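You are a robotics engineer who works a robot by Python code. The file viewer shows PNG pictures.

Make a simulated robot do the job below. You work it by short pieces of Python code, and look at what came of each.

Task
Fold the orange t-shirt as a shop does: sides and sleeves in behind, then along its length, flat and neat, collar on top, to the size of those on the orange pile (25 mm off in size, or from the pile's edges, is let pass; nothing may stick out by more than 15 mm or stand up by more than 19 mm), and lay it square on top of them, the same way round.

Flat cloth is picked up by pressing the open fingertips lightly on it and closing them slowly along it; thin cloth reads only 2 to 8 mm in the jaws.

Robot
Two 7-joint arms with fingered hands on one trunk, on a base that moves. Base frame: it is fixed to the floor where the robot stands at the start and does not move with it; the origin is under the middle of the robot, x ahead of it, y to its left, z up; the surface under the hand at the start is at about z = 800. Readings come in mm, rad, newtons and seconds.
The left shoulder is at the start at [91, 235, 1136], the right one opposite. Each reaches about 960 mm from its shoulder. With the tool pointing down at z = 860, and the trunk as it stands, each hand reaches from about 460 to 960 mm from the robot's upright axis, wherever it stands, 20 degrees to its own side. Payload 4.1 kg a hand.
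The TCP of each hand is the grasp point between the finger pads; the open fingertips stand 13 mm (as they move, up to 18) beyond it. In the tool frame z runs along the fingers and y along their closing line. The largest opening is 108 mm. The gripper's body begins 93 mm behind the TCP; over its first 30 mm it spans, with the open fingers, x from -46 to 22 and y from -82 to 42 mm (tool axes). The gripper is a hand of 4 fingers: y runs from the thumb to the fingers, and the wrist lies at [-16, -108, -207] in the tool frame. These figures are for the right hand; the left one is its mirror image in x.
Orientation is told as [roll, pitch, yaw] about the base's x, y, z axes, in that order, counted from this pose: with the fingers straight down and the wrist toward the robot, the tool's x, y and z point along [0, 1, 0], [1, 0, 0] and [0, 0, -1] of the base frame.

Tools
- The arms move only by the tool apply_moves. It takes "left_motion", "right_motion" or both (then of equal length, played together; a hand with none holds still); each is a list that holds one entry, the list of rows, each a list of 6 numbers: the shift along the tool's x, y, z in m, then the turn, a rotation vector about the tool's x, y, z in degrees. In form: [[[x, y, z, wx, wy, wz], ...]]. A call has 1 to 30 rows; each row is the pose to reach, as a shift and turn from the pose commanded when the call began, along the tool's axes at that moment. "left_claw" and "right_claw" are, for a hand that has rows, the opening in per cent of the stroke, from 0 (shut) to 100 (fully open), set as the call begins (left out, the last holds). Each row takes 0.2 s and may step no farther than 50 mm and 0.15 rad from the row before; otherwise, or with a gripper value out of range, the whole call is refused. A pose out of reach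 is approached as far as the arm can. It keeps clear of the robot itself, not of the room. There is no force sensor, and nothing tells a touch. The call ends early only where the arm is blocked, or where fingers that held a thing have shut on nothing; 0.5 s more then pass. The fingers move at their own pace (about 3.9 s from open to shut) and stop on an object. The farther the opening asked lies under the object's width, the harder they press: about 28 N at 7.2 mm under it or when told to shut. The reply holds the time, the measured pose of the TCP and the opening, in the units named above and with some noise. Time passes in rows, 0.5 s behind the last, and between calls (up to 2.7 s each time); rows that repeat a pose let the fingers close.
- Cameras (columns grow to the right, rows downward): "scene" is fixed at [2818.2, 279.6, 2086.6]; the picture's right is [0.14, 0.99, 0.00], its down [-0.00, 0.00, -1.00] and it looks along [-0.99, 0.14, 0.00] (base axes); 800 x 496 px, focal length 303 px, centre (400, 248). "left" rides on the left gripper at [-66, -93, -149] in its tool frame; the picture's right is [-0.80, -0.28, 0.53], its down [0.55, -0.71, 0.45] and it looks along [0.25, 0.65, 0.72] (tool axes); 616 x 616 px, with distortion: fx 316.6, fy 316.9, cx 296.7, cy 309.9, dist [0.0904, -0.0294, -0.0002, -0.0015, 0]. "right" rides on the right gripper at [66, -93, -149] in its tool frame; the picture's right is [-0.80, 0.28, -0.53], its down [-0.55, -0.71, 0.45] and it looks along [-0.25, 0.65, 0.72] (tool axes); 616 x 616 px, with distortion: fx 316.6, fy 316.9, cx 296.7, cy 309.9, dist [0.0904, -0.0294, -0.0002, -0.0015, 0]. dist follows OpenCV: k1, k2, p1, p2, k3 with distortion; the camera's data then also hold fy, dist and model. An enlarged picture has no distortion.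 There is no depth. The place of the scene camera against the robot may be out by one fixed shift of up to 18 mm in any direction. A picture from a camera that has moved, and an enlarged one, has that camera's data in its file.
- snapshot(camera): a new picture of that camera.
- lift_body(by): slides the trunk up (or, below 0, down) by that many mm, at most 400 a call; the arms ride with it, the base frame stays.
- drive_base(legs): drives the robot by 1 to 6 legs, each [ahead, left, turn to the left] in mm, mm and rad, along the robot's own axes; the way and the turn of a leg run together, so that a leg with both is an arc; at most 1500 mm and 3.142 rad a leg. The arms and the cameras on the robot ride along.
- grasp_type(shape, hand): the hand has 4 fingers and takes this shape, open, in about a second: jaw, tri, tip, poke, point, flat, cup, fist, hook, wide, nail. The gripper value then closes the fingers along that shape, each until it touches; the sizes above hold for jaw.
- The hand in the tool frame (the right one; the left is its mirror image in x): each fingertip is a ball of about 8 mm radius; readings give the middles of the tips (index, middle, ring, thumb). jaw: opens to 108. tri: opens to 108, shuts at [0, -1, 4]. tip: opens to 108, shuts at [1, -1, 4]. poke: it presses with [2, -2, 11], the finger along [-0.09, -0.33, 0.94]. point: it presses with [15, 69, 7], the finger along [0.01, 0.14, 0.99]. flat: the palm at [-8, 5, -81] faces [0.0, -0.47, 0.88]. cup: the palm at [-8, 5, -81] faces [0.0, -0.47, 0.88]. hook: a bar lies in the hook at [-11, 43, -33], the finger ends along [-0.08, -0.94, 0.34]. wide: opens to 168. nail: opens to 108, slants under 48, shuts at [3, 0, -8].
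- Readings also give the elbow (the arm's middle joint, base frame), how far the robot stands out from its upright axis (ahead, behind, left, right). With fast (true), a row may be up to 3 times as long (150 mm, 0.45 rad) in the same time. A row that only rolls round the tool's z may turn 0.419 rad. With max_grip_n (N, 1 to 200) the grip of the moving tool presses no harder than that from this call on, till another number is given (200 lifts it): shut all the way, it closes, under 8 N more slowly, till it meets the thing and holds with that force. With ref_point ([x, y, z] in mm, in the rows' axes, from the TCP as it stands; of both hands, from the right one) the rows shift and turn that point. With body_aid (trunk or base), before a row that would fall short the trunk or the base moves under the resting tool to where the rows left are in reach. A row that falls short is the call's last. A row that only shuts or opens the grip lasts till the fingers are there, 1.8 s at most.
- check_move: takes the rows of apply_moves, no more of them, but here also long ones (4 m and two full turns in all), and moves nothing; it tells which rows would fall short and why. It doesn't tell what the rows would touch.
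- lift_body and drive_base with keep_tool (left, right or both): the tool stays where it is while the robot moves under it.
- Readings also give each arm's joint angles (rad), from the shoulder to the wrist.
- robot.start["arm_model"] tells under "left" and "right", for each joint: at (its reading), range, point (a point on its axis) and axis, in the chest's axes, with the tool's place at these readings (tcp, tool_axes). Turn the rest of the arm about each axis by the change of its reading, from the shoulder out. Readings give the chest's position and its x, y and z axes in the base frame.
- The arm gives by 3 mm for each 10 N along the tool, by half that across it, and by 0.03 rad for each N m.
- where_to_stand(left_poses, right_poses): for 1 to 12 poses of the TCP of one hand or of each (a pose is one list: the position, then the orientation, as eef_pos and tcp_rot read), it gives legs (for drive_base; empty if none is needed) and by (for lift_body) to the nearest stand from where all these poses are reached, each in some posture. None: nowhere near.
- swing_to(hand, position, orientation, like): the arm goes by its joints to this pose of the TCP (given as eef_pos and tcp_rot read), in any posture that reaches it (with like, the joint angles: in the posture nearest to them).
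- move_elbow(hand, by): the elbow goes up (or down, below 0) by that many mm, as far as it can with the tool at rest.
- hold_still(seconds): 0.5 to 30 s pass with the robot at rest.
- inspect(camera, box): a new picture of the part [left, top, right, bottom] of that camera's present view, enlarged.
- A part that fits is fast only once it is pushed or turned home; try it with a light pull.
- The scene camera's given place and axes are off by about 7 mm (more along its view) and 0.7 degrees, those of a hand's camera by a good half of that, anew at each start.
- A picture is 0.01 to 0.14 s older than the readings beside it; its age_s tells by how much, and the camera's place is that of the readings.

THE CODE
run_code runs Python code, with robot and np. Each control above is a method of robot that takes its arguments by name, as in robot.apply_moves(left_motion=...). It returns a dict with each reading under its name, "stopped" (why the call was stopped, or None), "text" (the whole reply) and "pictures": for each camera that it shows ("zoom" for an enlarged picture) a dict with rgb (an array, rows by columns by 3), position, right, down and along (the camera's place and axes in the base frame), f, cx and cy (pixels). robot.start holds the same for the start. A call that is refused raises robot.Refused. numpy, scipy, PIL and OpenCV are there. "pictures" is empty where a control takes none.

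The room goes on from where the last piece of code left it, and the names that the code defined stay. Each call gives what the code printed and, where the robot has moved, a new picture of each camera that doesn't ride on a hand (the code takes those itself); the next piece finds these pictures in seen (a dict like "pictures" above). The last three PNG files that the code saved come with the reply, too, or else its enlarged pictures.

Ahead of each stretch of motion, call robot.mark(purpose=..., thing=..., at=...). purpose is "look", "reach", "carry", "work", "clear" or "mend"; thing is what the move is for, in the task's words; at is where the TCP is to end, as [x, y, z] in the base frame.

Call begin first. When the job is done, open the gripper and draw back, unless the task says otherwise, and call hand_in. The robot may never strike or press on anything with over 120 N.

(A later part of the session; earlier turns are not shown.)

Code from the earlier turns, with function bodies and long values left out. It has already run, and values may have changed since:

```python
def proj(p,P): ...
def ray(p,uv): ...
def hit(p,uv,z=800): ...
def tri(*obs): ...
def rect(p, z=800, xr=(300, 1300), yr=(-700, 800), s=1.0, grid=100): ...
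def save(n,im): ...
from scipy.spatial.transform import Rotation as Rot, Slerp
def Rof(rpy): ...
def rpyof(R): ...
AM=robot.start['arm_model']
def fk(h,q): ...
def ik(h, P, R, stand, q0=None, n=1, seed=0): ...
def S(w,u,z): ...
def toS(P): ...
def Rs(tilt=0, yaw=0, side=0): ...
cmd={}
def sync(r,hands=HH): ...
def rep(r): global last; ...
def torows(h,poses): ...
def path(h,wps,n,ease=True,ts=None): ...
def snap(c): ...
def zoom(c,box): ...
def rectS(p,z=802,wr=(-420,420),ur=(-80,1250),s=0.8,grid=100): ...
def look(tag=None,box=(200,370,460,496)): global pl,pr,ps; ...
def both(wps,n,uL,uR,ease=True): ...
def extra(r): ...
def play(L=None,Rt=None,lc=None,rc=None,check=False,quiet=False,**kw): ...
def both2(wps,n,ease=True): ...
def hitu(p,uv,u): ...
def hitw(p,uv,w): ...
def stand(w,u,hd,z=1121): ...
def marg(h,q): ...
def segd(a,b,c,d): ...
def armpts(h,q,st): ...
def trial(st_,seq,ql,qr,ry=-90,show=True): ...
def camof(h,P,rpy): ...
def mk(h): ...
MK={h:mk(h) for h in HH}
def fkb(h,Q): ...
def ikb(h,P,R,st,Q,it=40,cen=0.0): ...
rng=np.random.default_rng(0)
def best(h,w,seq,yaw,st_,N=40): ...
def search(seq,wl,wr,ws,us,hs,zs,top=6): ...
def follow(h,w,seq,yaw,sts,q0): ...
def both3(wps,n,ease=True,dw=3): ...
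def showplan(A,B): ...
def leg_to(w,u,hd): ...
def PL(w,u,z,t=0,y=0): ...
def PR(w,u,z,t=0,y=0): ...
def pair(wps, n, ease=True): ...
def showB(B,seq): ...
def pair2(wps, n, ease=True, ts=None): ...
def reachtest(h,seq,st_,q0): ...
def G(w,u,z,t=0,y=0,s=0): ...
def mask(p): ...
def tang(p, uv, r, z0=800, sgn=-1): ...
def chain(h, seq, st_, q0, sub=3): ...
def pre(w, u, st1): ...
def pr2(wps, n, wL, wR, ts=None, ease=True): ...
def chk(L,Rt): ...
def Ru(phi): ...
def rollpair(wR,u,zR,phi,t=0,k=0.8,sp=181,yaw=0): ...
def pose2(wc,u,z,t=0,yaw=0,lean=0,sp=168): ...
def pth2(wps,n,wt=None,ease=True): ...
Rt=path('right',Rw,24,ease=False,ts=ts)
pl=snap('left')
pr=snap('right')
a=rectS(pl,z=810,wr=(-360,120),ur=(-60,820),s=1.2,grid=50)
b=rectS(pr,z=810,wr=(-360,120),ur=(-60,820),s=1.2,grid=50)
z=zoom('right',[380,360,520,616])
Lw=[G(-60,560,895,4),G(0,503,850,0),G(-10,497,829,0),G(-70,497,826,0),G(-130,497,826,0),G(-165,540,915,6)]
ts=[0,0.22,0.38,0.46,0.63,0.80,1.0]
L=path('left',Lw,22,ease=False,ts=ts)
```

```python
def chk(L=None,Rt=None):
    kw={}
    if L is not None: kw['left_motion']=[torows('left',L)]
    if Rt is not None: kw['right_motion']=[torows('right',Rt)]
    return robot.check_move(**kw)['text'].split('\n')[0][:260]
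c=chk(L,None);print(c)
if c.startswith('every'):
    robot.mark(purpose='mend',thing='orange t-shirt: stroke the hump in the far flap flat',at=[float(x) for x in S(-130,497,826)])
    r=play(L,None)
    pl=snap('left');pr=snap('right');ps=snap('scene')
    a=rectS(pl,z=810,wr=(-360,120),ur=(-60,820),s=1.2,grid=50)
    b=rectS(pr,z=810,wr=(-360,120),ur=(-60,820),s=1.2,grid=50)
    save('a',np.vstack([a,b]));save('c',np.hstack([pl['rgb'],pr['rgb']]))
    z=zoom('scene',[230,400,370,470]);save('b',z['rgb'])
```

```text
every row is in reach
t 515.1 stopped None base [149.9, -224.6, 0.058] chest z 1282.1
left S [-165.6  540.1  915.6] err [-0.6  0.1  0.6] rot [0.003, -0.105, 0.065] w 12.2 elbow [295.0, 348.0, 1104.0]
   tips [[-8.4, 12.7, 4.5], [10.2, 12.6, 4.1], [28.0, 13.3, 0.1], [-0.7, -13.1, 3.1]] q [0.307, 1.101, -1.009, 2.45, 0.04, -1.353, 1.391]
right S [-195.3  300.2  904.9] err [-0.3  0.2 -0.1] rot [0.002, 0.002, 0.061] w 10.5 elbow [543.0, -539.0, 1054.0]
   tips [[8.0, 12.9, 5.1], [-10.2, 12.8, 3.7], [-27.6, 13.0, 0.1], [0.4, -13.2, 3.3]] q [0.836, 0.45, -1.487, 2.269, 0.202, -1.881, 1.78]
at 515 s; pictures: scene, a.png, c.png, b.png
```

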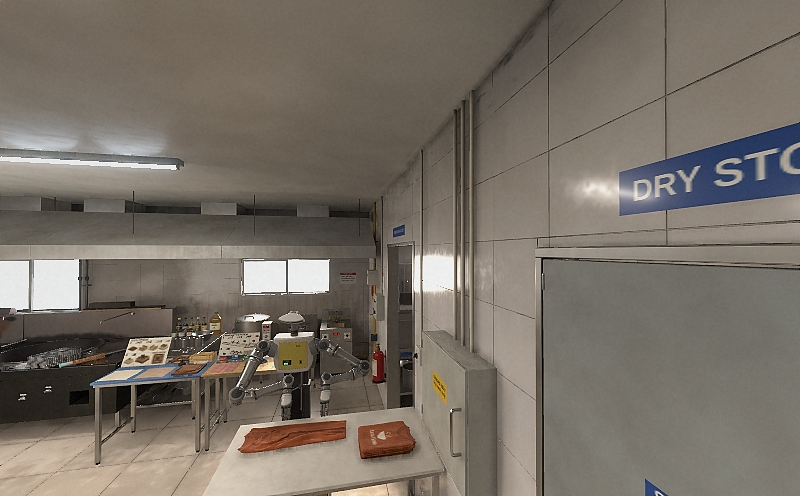

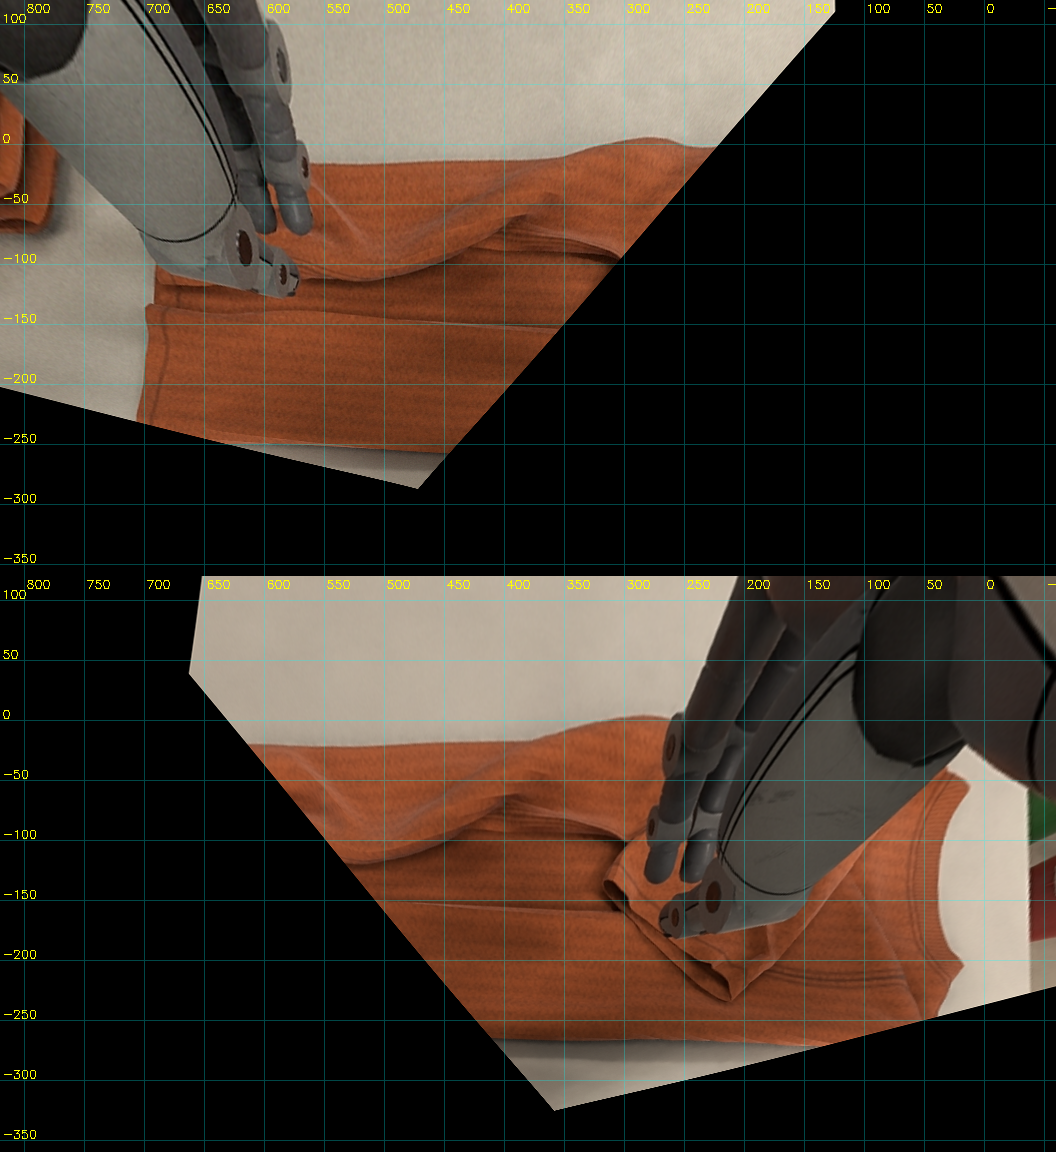

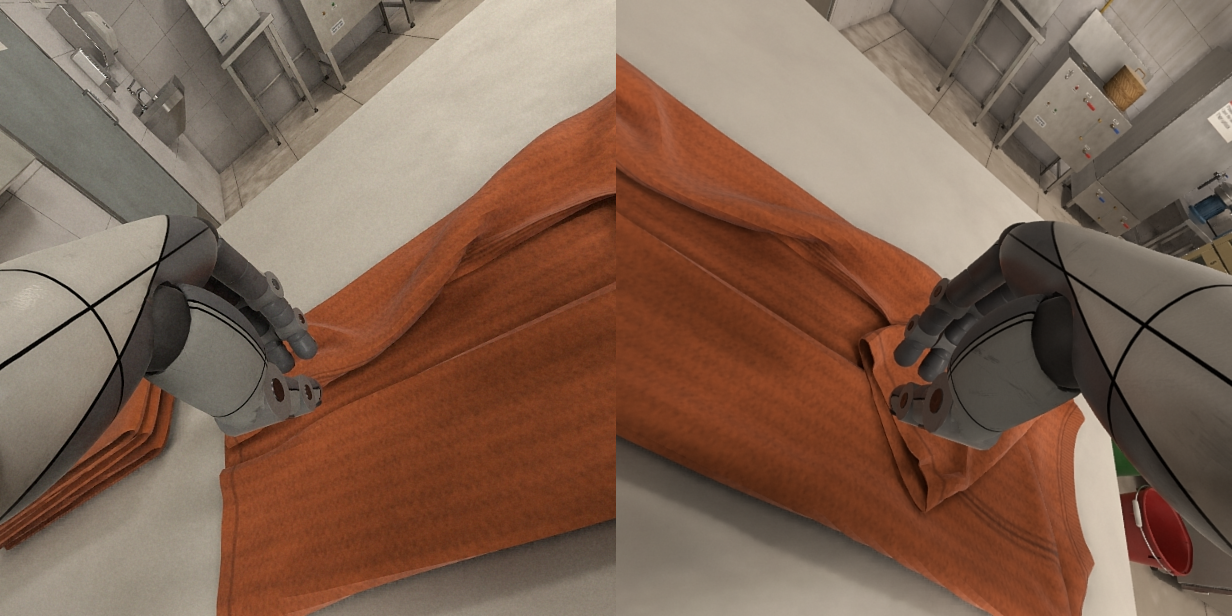

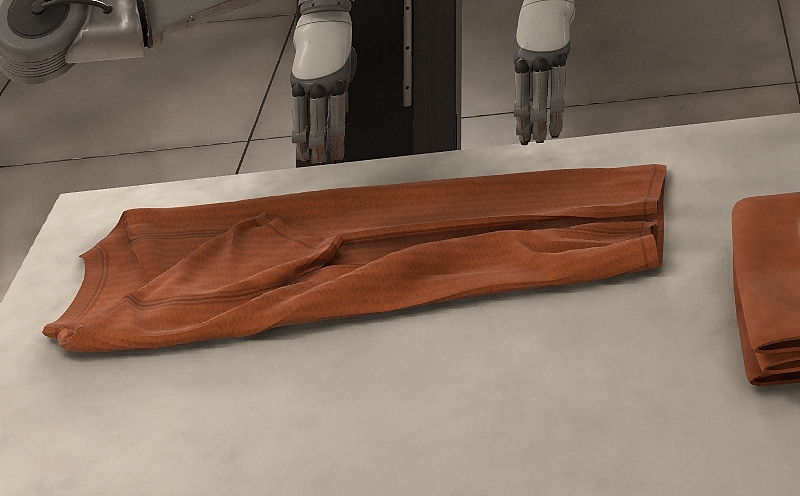

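```python
z1=zoom('left',[300,150,560,410]); z2=zoom('right',[0,60,280,340]); z3=zoom('scene',[265,415,352,460])
save('a',z1['rgb']);save('b',z2['rgb']);save('c',z3['rgb'])
```

```text
at 515 s; pictures: a.png, b.png, c.png
```

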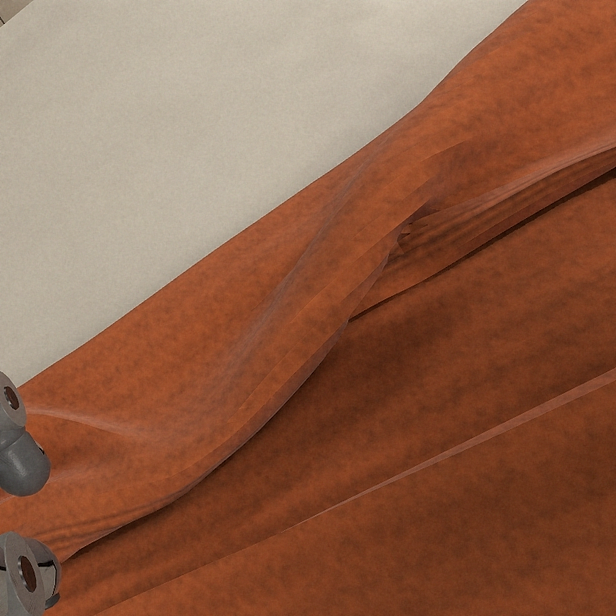

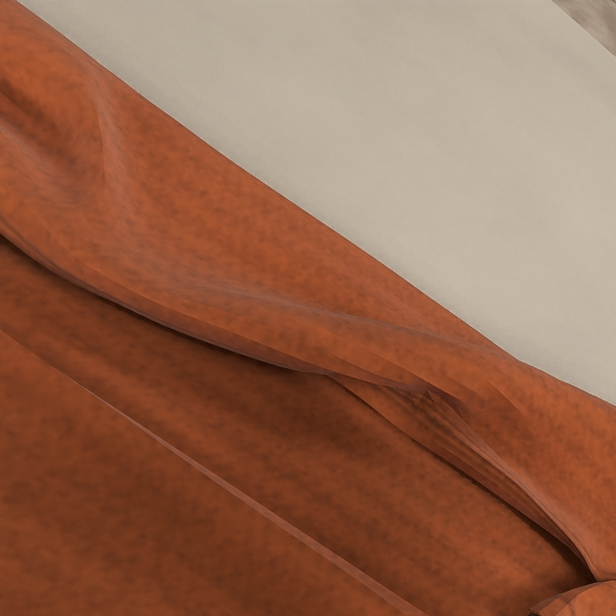

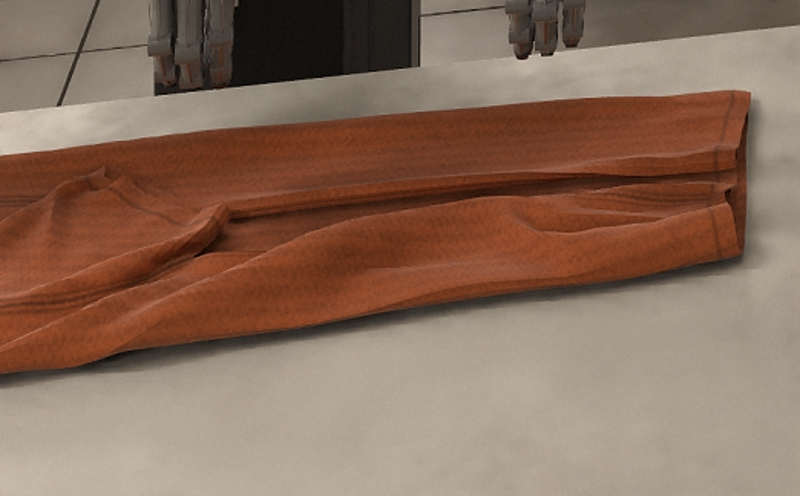

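```python
zs=zoom('scene',[230,400,370,470])
# far hem corner in scene zoom, bottom edge
for uv in [(660,267),(560,281),(480,293),(400,308),(300,322),(240,338),(150,347),(70,352)]:
    print(uv,np.round(hit(zs,uv,803)))
print('near');
for uv in [(666,166),(560,171),(400,184),(250,200),(127,209)]:
    print(uv,np.round(hit(zs,uv,818)))
Lw=[G(-120,600,880,3),G(-92,632,845,0),G(-88,635,826,0),G(-65,635,825,0),G(-45,635,826,0),G(-45,640,850,0),G(-150,668,925,8)]
Rw=[G(-140,400,885),G(-96,460,850),G(-92,465,827),G(-68,465,825),G(-45,465,826),G(-45,455,852),G(-190,330,910)]
ts=[0,0.2,0.35,0.45,0.55,0.65,0.75,1.0]
L=path('left',Lw,24,ease=False,ts=ts);Rt=path('right',Rw,24,ease=False,ts=ts)
print(chk(L,Rt))
```

```text
(660, 267) [723. 206. 803.]
(560, 281) [733.  91. 803.]
(480, 293) [743.   1. 803.]
(400, 308) [757. -86. 803.]
(300, 322) [ 767. -193.  803.]
(240, 338) [ 785. -253.  803.]
(150, 347) [ 787. -347.  803.]
(70, 352) [ 783. -432.  803.]
near
(666, 166) [536. 207. 818.]
(560, 171) [528.  72. 818.]
(400, 184) [ 529. -126.  818.]
(250, 200) [ 538. -306.  818.]
(127, 209) [ 537. -452.  818.]
every row is in reach
at 515 s; pictures: scene, 708_zoom.png
```

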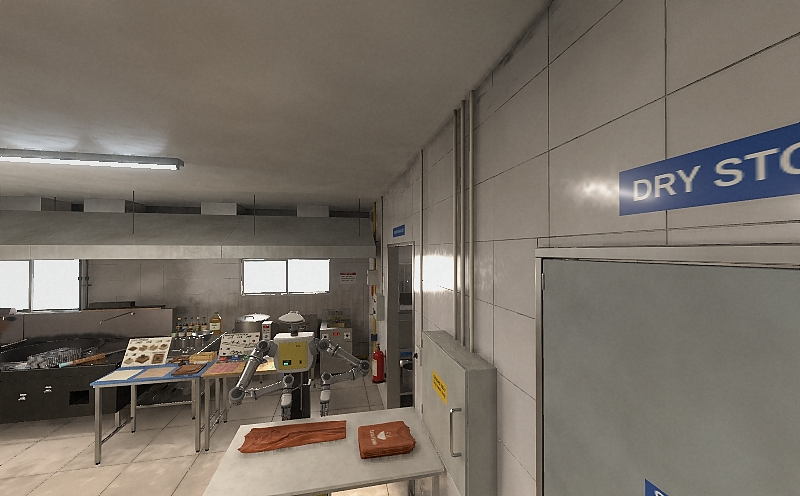

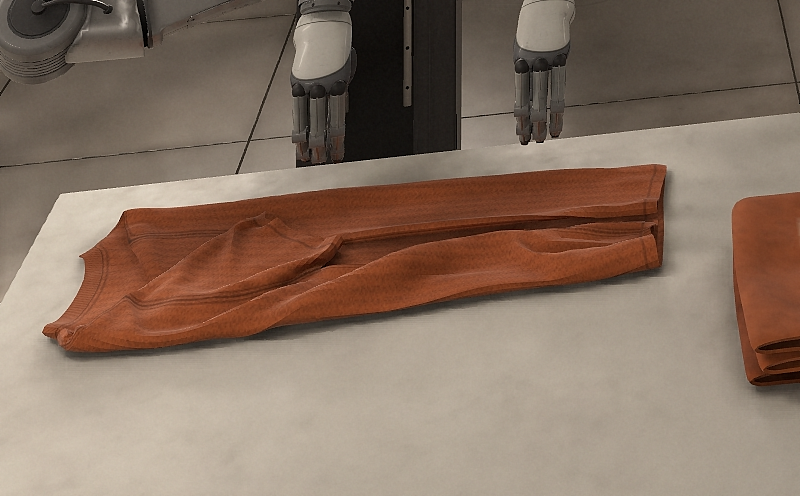

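```python
Lw=[G(-120,600,880,3),G(-96,632,845,0),G(-92,635,825,0),G(-64,635,824,0),G(-36,635,825,0),G(-36,640,850,0),G(-150,668,925,8)]
Rw=[G(-140,400,885),G(-96,460,850),G(-92,465,827),G(-64,465,825),G(-36,465,826),G(-36,455,852),G(-190,330,910)]
ts=[0,0.2,0.33,0.43,0.55,0.67,0.76,1.0]
L=path('left',Lw,26,ease=False,ts=ts);Rt=path('right',Rw,26,ease=False,ts=ts)
c=chk(L,Rt);print(c)
def view():
    global pl,pr,ps,zs
    pl=snap('left');pr=snap('right');ps=snap('scene')
    a=rectS(pl,z=812,wr=(-360,120),ur=(-160,820),s=1.1,grid=50)
    b=rectS(pr,z=812,wr=(-360,120),ur=(-160,820),s=1.1,grid=50)
    save('a',np.vstack([a,b]));save('c',np.hstack([pl['rgb'],pr['rgb']]))
    zs=zoom('scene',[220,400,360,470]);save('b',zs['rgb'])
if c.startswith('every'):
    robot.mark(purpose='mend',thing='orange t-shirt: stroke the far flap back out to its fold line',at=[float(x) for x in S(-36,635,825)])
    r=play(L,Rt)
    view()
```

```text
every row is in reach
Traceback (most recent call last):
  File "code172", line 15, in <module>
    r=play(L,Rt)
  File "code20", line 9, in play
    r=_play(L,Rt,lc,rc,check,quiet,**kw)
  File "code8", line 26, in play
    r=robot.apply_moves(**a,**kw)
Refused: row 26 steps farther than a row can; nothing moved
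at 515 s; pictures: scene
```

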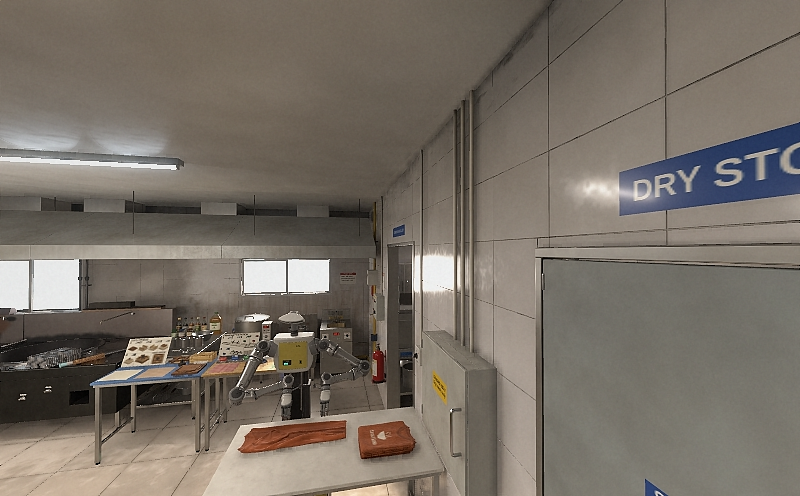

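```python
Lw[-1]=G(-130,660,920,8);Rw[-1]=G(-150,400,910)
ts=[0,0.18,0.30,0.40,0.51,0.62,0.72,1.0]
L=path('left',Lw,28,ease=False,ts=ts);Rt=path('right',Rw,28,ease=False,ts=ts)
def steps(h,P):
    Q=[cmd[h]]+list(P)
    return (round(max(np.linalg.norm(Q[i+1][0]-Q[i][0]) for i in range(len(P))),1), round(max(np.linalg.norm(Rot.from_matrix(Q[i][1].T@Q[i+1][1]).as_rotvec()) for i in range(len(P))),3))
print(steps('left',L),steps('right',Rt))
c=chk(L,Rt);print(c)
if c.startswith('every'):
    r=play(L,Rt)
    view()
```

```text
(np.float64(22.2), np.float64(0.018)) (np.float64(29.5), np.float64(0.0))
every row is in reach
t 521.2 stopped None base [149.9, -224.6, 0.058] chest z 1282.0
left S [-130.8  659.4  921.1] err [-0.8 -0.6  1.1] rot [-0.002, -0.143, 0.063] w 12.2 elbow [241.1, 391.0, 1195.0]
   tips [[-8.4, 12.7, 4.5], [10.2, 12.6, 4.1], [28.0, 13.3, 0.1], [-0.7, -13.1, 3.1]] q [0.162, 1.386, -0.82, 2.29, 0.127, -0.904, 1.398]
right S [-151.   399.7  910.6] err [-1.  -0.4  0.6] rot [0.003, -0.003, 0.061] w 9.5 elbow [564.0, -443.1, 1068.0]
   tips [[8.0, 12.9, 5.1], [-9.5, 12.3, 5.2], [-27.6, 13.0, 0.1], [0.4, -13.2, 3.3]] q [0.955, 0.225, -1.433, 1.974, 0.305, -1.826, 1.765]
at 521 s; pictures: scene, a.png, c.png, b.png
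```

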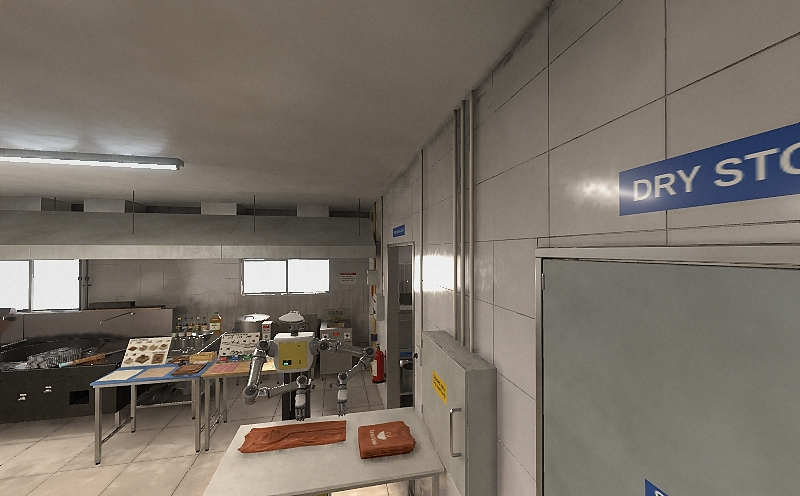

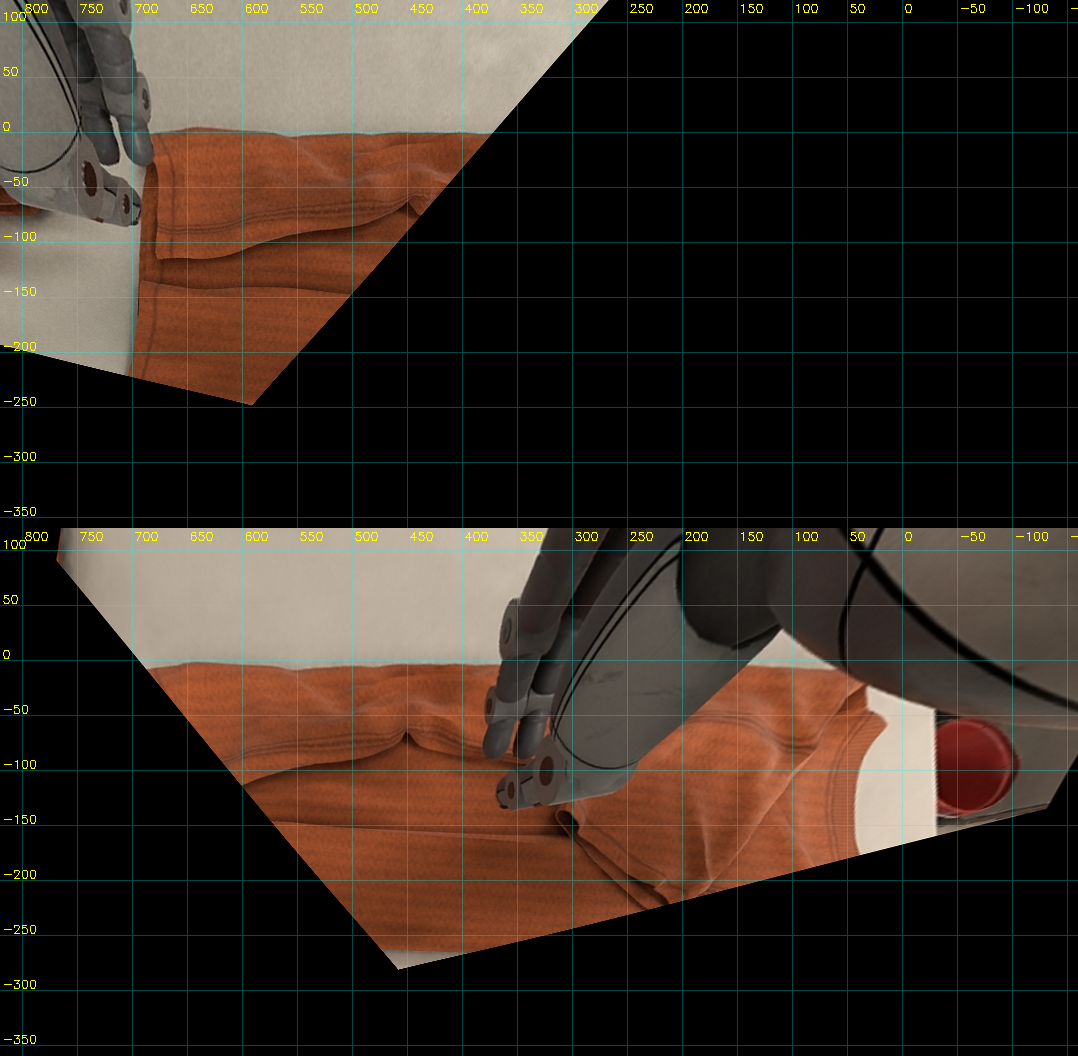

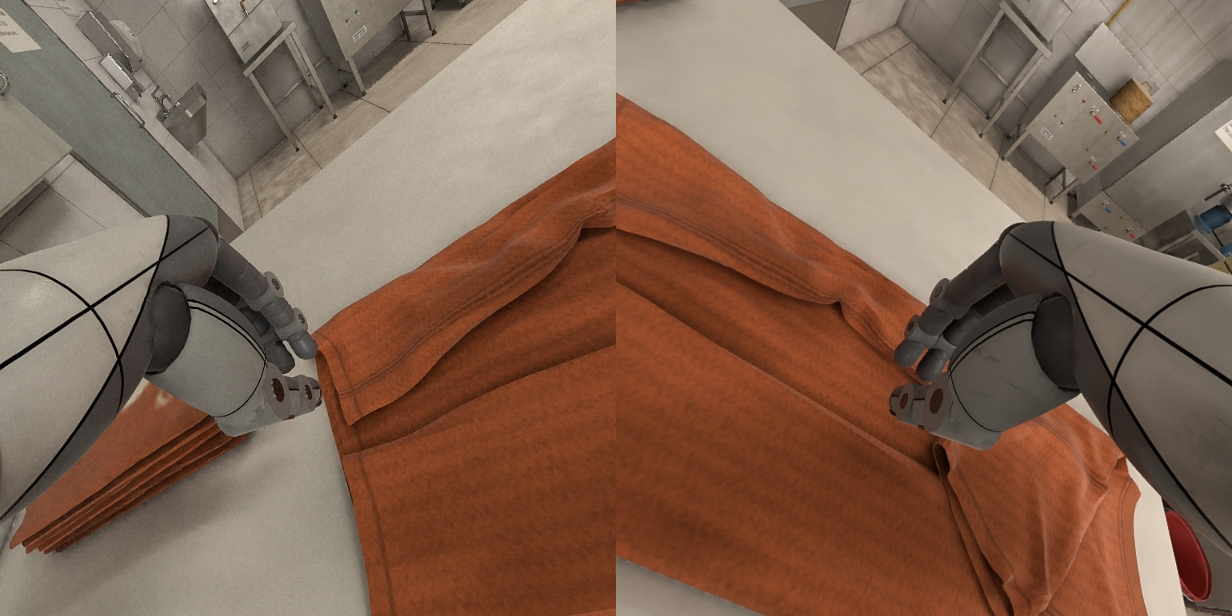

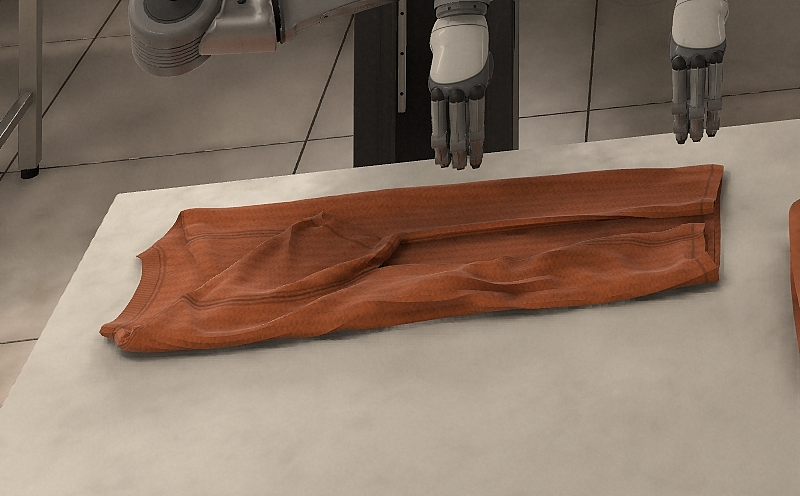

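```python
import itertools,time
print([np.round(x,2).tolist() for x in AM['left']['range']]);print([np.round(x,2).tolist() for x in AM['right']['range']])
def best2(h,w,seq,yaw,st_,N=24,emax=1170,zmin=None):
    lo,hi=MK[h][7].T;Q=rng.uniform(lo,hi,(N,7));Q[:,2]=rng.uniform(-2.3,0.8,N)
    st=stand(*st_);sc=np.full(N,9.);hist=[]
    for i,(u,z,t) in enumerate(seq):
        Q,err,m,pts=ikb(h,S(w,u,z),Rs(t if yaw>0 else -t,yaw),st,Q,it=45 if i==0 else 22,cen=0.3)
        e_=np.array([toS(p) for p in pts[:,3]])
        m=np.where(err>3,-err/100,m)
        bad=(e_[:,1]>emax)|((e_[:,2]<900)&(e_[:,1]>-130)&(e_[:,0]>-435))
        m=np.where(bad,np.minimum(m,-0.01),m)
        sc=np.minimum(sc,m);hist.append((Q.copy(),pts.copy()))
    k=np.argmax(sc);return round(float(sc[k]),2),[(q[k].round(2),toS(p[k,3]).round()) for q,p in hist]
seqP=[(-170,803,85),(-65,803,85),(-20,880,68),(60,980,48),(140,1080,28),(200,1170,10)]
t0=time.time()
res=[]
for st_ in [(-140,-650,90,1100),(-140,-650,90,1200),(-140,-600,90,1280),(-400,-600,60,1100),(-400,-600,60,1200),(-550,-520,45,1100),(-550,-520,45,1200),(-700,-420,30,1100),(-700,-420,30,1200),(-720,-300,20,1150),(-750,-200,0,1150)]:
    print(st_,'R+',best2('right',-50,seqP,90,st_)[0],'R-',best2('right',-50,seqP,-90,st_)[0],'L+',best2('left',-225,seqP,90,st_)[0],'L-',best2('left',-225,seqP,-90,st_)[0])
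print(time.time()-t0)
```

```text
[[-1.15, 2.97], [-0.4, 2.57], [-2.57, 2.57], [0.03, 2.51], [-2.86, 2.86], [-2.01, 2.01], [-3.0, 3.0]]
[[-1.15, 2.97], [-0.4, 2.57], [-2.57, 2.57], [0.03, 2.51], [-2.86, 2.86], [-2.01, 2.01], [-3.0, 3.0]]
(-140, -650, 90, 1100) R+ 0.48 R- -2.07 L+ 0.47 L- -2.06
(-140, -650, 90, 1200) R+ 0.44 R- -1.68 L+ 0.48 L- -1.68
(-140, -600, 90, 1280) R+ 0.4 R- -0.93 L+ 0.38 L- -0.94
(-400, -600, 60, 1100) R+ -0.18 R- -2.82 L+ 0.21 L- -1.36
(-400, -600, 60, 1200) R+ 0.46 R- -2.49 L+ 0.23 L- -0.95
(-550, -520, 45, 1100) R+ -0.57 R- -2.93 L+ 0.23 L- -1.39
(-550, -520, 45, 1200) R+ -0.32 R- -2.71 L+ 0.16 L- -0.71
(-700, -420, 30, 1100) R+ -1.22 R- -3.06 L+ -0.2 L- -1.13
(-700, -420, 30, 1200) R+ -1.07 R- -2.78 L+ -1.54 L- 0.17
(-720, -300, 20, 1150) R+ -0.67 R- -2.35 L+ -2.25 L- 0.22
(-750, -200, 0, 1150) R+ -0.95 R- -2.51 L+ -2.22 L- 0.35
3.4016008377075195
at 521 s; pictures: none, as the robot has not moved
```

```python
def seqLay(tend): return [(800,1180,8),(880,1110,3),(960,1020,tend*0.4),(1030,930,tend*0.8),(1078,880,tend),(1110,890,tend)]
t0=time.time()
for tend in (0,-15,-30):
    out=[]
    for st_ in itertools.product((-500,-540),(520,600,680,760),(35,50,65),(1200,1300,1400)):
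        r_=best2('right',155,seqLay(tend),90,st_,N=12)[0]
        if r_<0.1: continue
        l_=best2('left',-25,seqLay(tend),90,st_,N=12)[0]
        out.append((min(l_,r_),l_,r_,st_))
    print('tend',tend)
    for o in sorted(out,reverse=True)[:6]: print(o)
print(time.time()-t0)
```

```text
tend 0
(0.42, 0.42, 0.53, (-500, 520, 50, 1200))
(0.37, 0.37, 0.59, (-500, 680, 35, 1300))
(0.34, 0.34, 0.48, (-500, 600, 50, 1200))
(0.33, 0.33, 0.54, (-500, 600, 50, 1300))
(0.32, 0.32, 0.62, (-540, 600, 50, 1200))
(0.31, 0.31, 0.57, (-500, 680, 35, 1200))
tend -15
(0.38, 0.38, 0.48, (-500, 600, 50, 1200))
(0.34, 0.34, 0.34, (-540, 680, 35, 1200))
(0.32, 0.32, 0.51, (-540, 600, 50, 1200))
(0.3, 0.3, 0.41, (-500, 600, 50, 1300))
(0.28, 0.28, 0.44, (-500, 680, 50, 1200))
(0.21, 0.21, 0.39, (-500, 600, 65, 1200))
tend -30
(0.28, 0.28, 0.44, (-500, 680, 50, 1200))
(0.21, 0.21, 0.27, (-500, 600, 65, 1200))
(0.19, 0.19, 0.33, (-500, 680, 50, 1300))
(0.17, 0.17, 0.57, (-540, 680, 50, 1200))
(0.1, 0.1, 0.38, (-500, 680, 65, 1200))
(0.1, 0.1, 0.33, (-540, 680, 50, 1300))
22.537791967391968
at 521 s; pictures: none, as the robot has not moved
```

```python
ST1=(-620,210,17)
pL,dy=pre(-210,682,ST1);pR,_=pre(-50,676,ST1);print(pL,pR,dy)
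Lw=[PL((pL[0]-130)/2,(pL[1]+660)/2,985,0,45+dy/2),PL(pL[0],pL[1],1005,0,dy)]
Rw=[PR((pR[0]-150)/2,(pR[1]+400)/2-20,985,0,-45+dy/2),PR(pR[0],pR[1],1005,0,dy)]
L=path('left',Lw,18,ts=[0,.5,1]);Rt=path('right',Rw,18,ts=[0,.5,1])
print(steps('left',L),steps('right',Rt));print(chk(L,Rt))
print(leg_to(*ST1))
```

```text
[-106.86472114  619.04889116] [ 44.12533349 565.77597684] -17.286478897565413
(np.float64(9.0), np.float64(0.135)) (np.float64(18.9), np.float64(0.09))
every row is in reach
[6.772600536737208, -82.34424163508704, 0.30170597283903605]
at 521 s; pictures: scene
```

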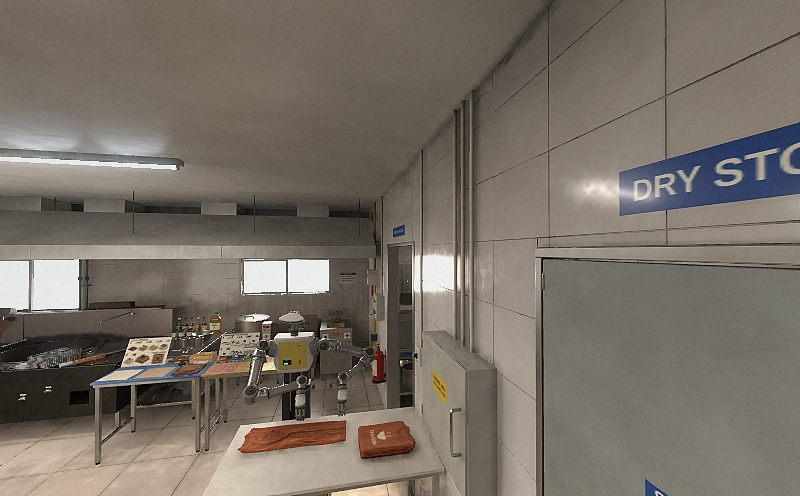

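```python
robot.mark(purpose='reach',thing='hem of the orange t-shirt',at=[float(x) for x in S(-210,682,905)])
r=play(L,Rt,lc=40,rc=40)
r=robot.drive_base(legs=[leg_to(*ST1)]);extra(r);sync(r);last=r
r=robot.lift_body(by=-100);rep(r);extra(r);sync(r);last=r
view()
```

```text
t 526.0 stopped None base [149.9, -224.5, 0.058] chest z 1281.2
left S [-107.4  619.3 1005.3] err [-0.6  0.2  0.3] rot [0.0, -0.002, -1.805] w 42.8 elbow [387.0, 365.0, 1293.0]
   tips [[-7.9, 29.3, 4.6], [9.8, 29.7, 3.8], [28.7, 29.7, -0.8], [1.6, -29.6, 3.1]] q [1.005, 1.374, -1.058, 1.868, 2.173, -1.225, -1.304]
right S [  43.8  565.4 1005.5] err [-0.3 -0.4  0.5] rot [0.002, 0.003, 1.328] w 40.5 elbow [603.0, -301.0, 1235.0]
   tips [[8.1, 28.6, 4.5], [-9.2, 29.7, 5.4], [-27.2, 30.2, -0.2], [-2.0, -30.5, 3.2]] q [1.471, -0.005, -1.204, 0.929, 1.422, -0.902, -0.101]
t 529.2 stopped None base [175.2, -301.8, 0.365] chest z 1181.0
left S [-210.4  680.3  906.2] err [ -0.2  -0.1 -99.2] rot [0.0, -0.002, -1.505] w 42.8 elbow [225.0, 328.0, 1194.0]
   tips [[-7.9, 29.3, 4.6], [9.8, 29.7, 3.8], [28.7, 29.7, -0.8], [1.6, -29.6, 3.1]] q [1.007, 1.374, -1.056, 1.868, 2.173, -1.227, -1.304]
right S [-50.8 673.9 906.8] err [ -0.7   0.  -99.1] rot [0.002, 0.004, 1.628] w 40.5 elbow [629.0, -243.0, 1136.0]
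   tips [[8.1, 28.6, 4.5], [-9.2, 29.7, 5.4], [-27.2, 30.2, -0.2], [-2.0, -30.5, 3.2]] q [1.475, -0.005, -1.206, 0.929, 1.426, -0.902, -0.098]
at 529 s; pictures: scene, a.png, c.png, b.png
```

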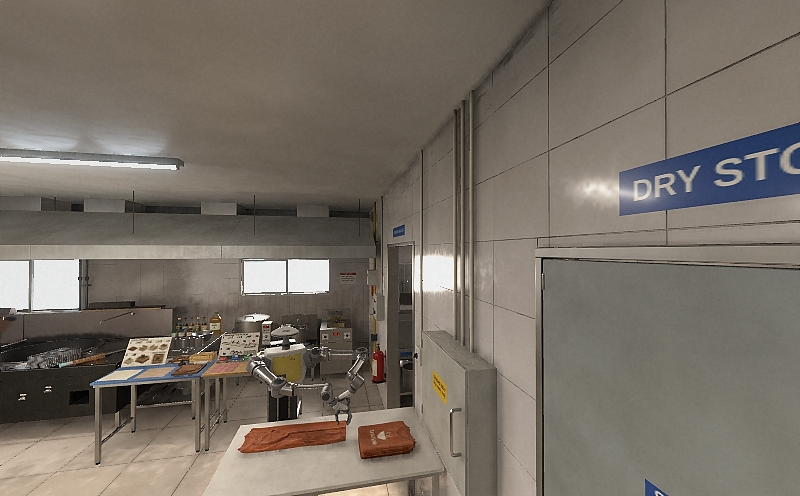

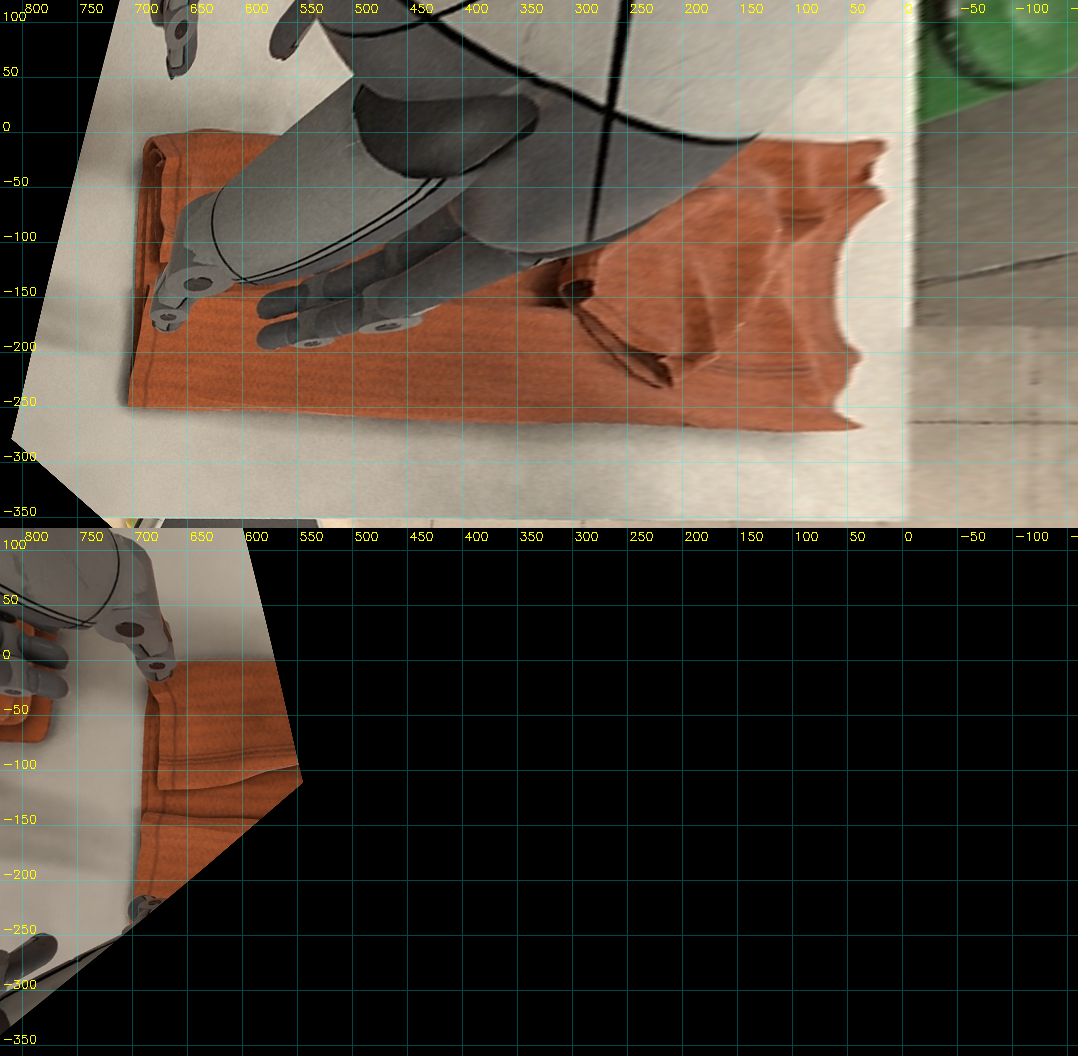

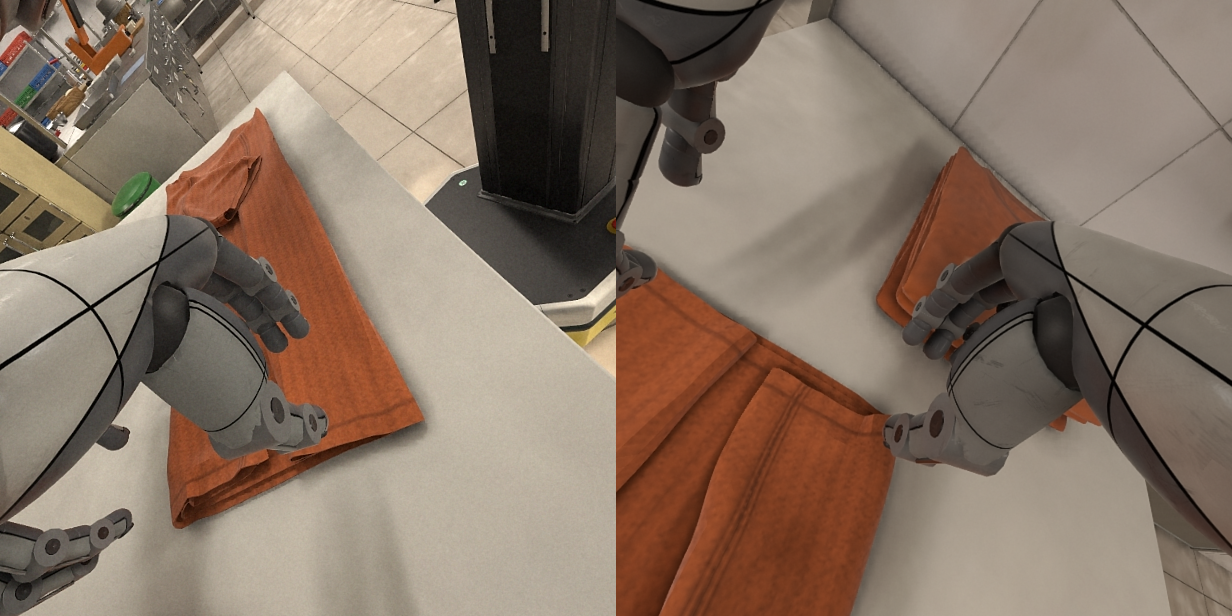

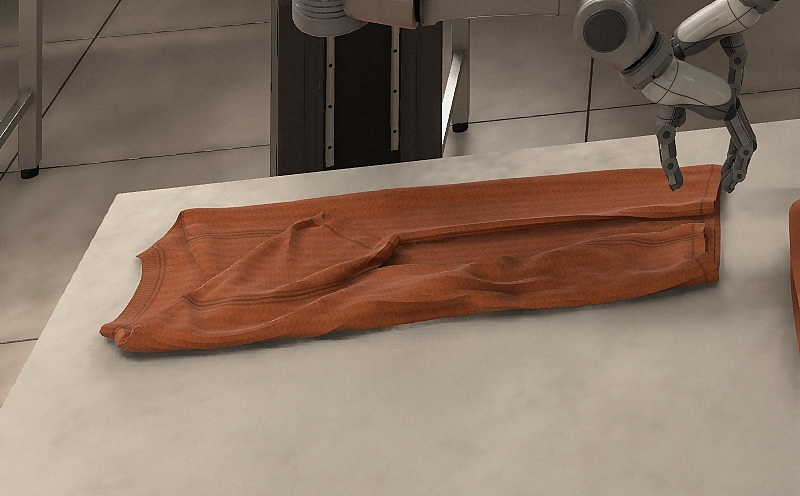

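```python
z1=zoom('left',[150,350,450,560]);save('a',z1['rgb'])
a=rectS(pl,z=803,wr=(-300,40),ur=(560,760),s=2.5,grid=20);b=rectS(pr,z=803,wr=(-300,40),ur=(560,760),s=2.5,grid=20)
save('b',np.hstack([a,b]))
a=rectS(ps if False else zs,z=805,wr=(-320,60),ur=(-80,760),s=1.3,grid=50);save('c',a)
```

```text
at 529 s; pictures: a.png, b.png, c.png
```

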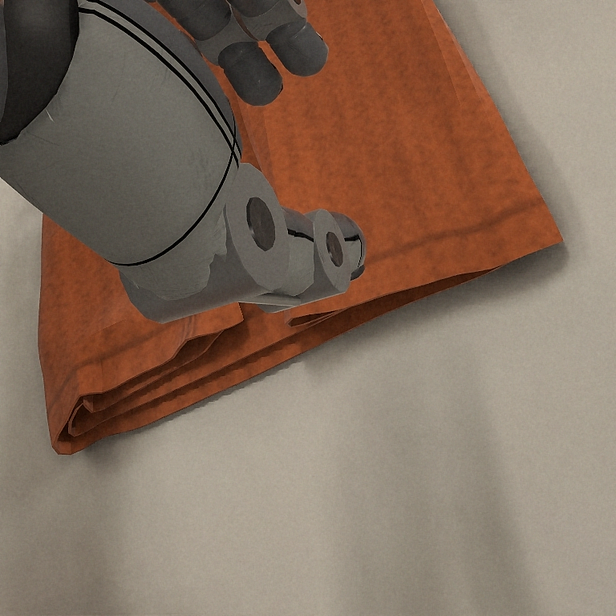

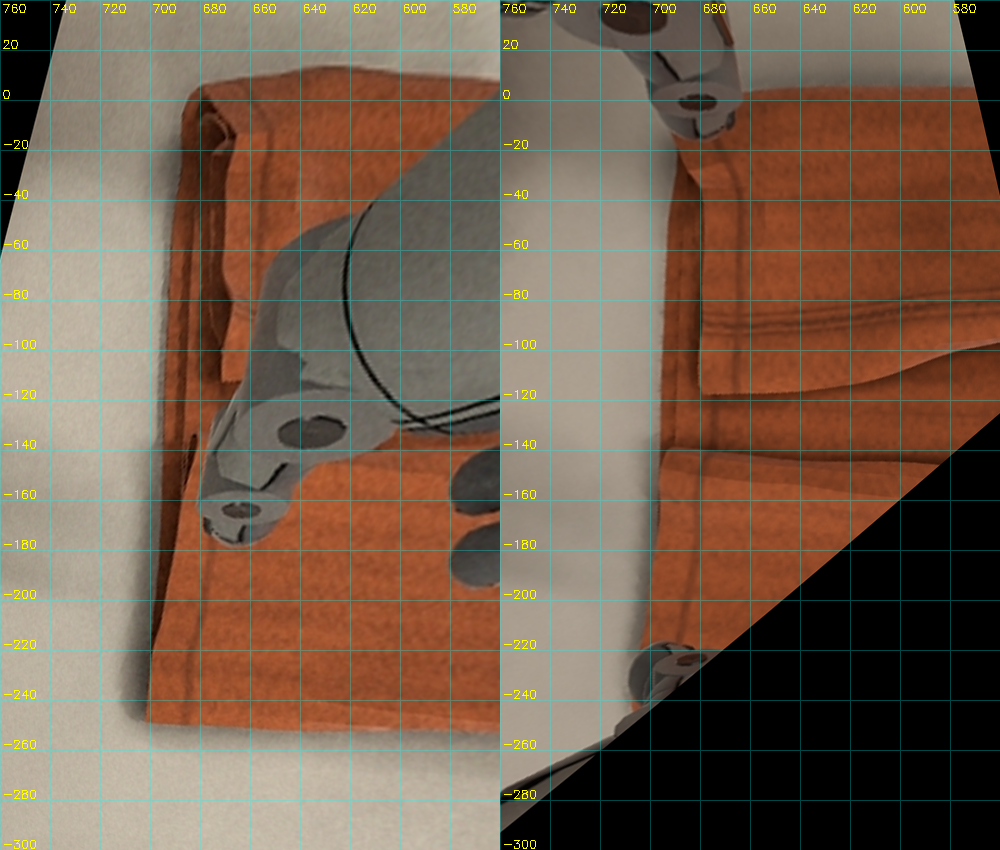

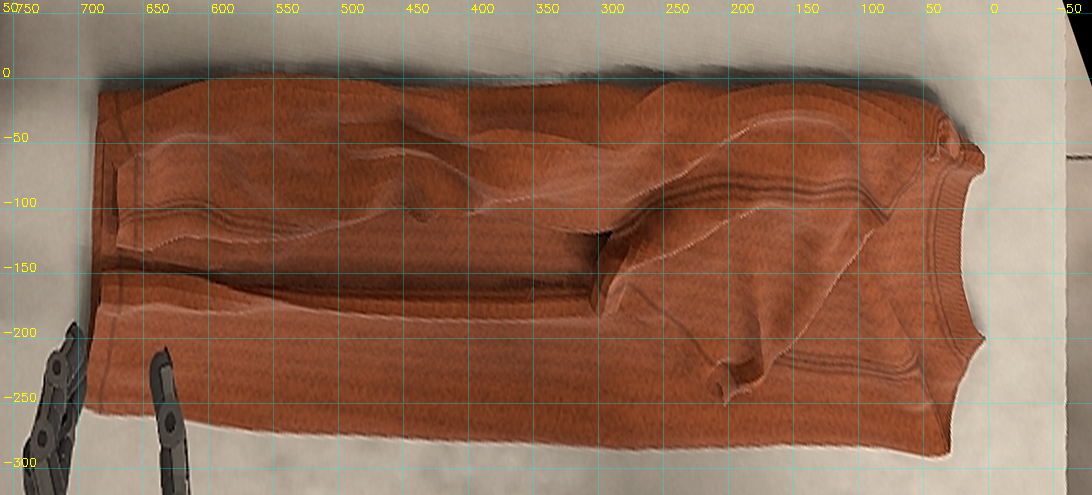

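```python
robot.mark(purpose='reach',thing='hem of the orange t-shirt',at=[float(x) for x in S(-210,682,814)])
L=path('left',[PL(-210,682,814)],7);Rt=path('right',[PR(-50,673,813)],7)
print(chk(L,Rt))
r=play(L,Rt)
r=play([cmd['left']]*2,[cmd['right']]*2,lc=0,rc=0)
pl=snap('left');pr=snap('right');save('c',np.hstack([pl['rgb'],pr['rgb']]))
zs=zoom('scene',[220,400,360,470]);save('b',zs['rgb'])
```

```text
every row is in reach
t 531.1 stopped None base [175.1, -301.8, 0.365] chest z 1182.1
left S [-209.8  681.5  815.5] err [ 0.2 -0.5  1.5] rot [0.002, -0.005, -1.505] w 42.8 elbow [239.0, 323.0, 1145.0]
   tips [[-7.9, 29.3, 4.6], [9.9, 29.3, 4.5], [28.7, 29.7, -0.8], [1.6, -29.6, 3.1]] q [0.892, 1.269, -1.107, 1.775, 2.079, -1.141, -1.396]
right S [-49.5 673.4 815.2] err [0.5 0.4 2.2] rot [0.0, 0.002, 1.637] w 41.1 elbow [597.0, -219.0, 1109.0]
   tips [[8.1, 28.6, 4.5], [-9.2, 29.7, 5.4], [-27.2, 30.2, -0.2], [-2.3, -29.3, 3.2]] q [1.436, -0.12, -1.384, 0.686, 1.625, -0.733, -0.293]
t 534.2 stopped None base [175.1, -301.8, 0.365] chest z 1181.9
left S [-209.3  681.8  816.1] err [ 0.7 -0.1  2.1] rot [0.003, -0.002, -1.504] w 0.0 elbow [239.0, 323.0, 1146.0]
   tips [[-11.1, 4.2, 5.3], [10.1, 5.6, 4.5], [28.2, -0.2, -0.2], [-0.8, -9.7, 4.0]] q [0.894, 1.271, -1.107, 1.777, 2.073, -1.14, -1.395]
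right S [-49.1 673.4 815.6] err [0.9 0.5 2.6] rot [0.0, 0.0, 1.635] w 0.0 elbow [598.0, -219.0, 1108.0]
   tips [[8.4, 0.8, 3.8], [-8.7, 3.6, 4.7], [-27.0, 1.8, 1.3], [0.2, -14.4, 3.2]] q [1.436, -0.119, -1.384, 0.688, 1.623, -0.731, -0.293]
at 535 s; pictures: scene, c.png, b.png
```

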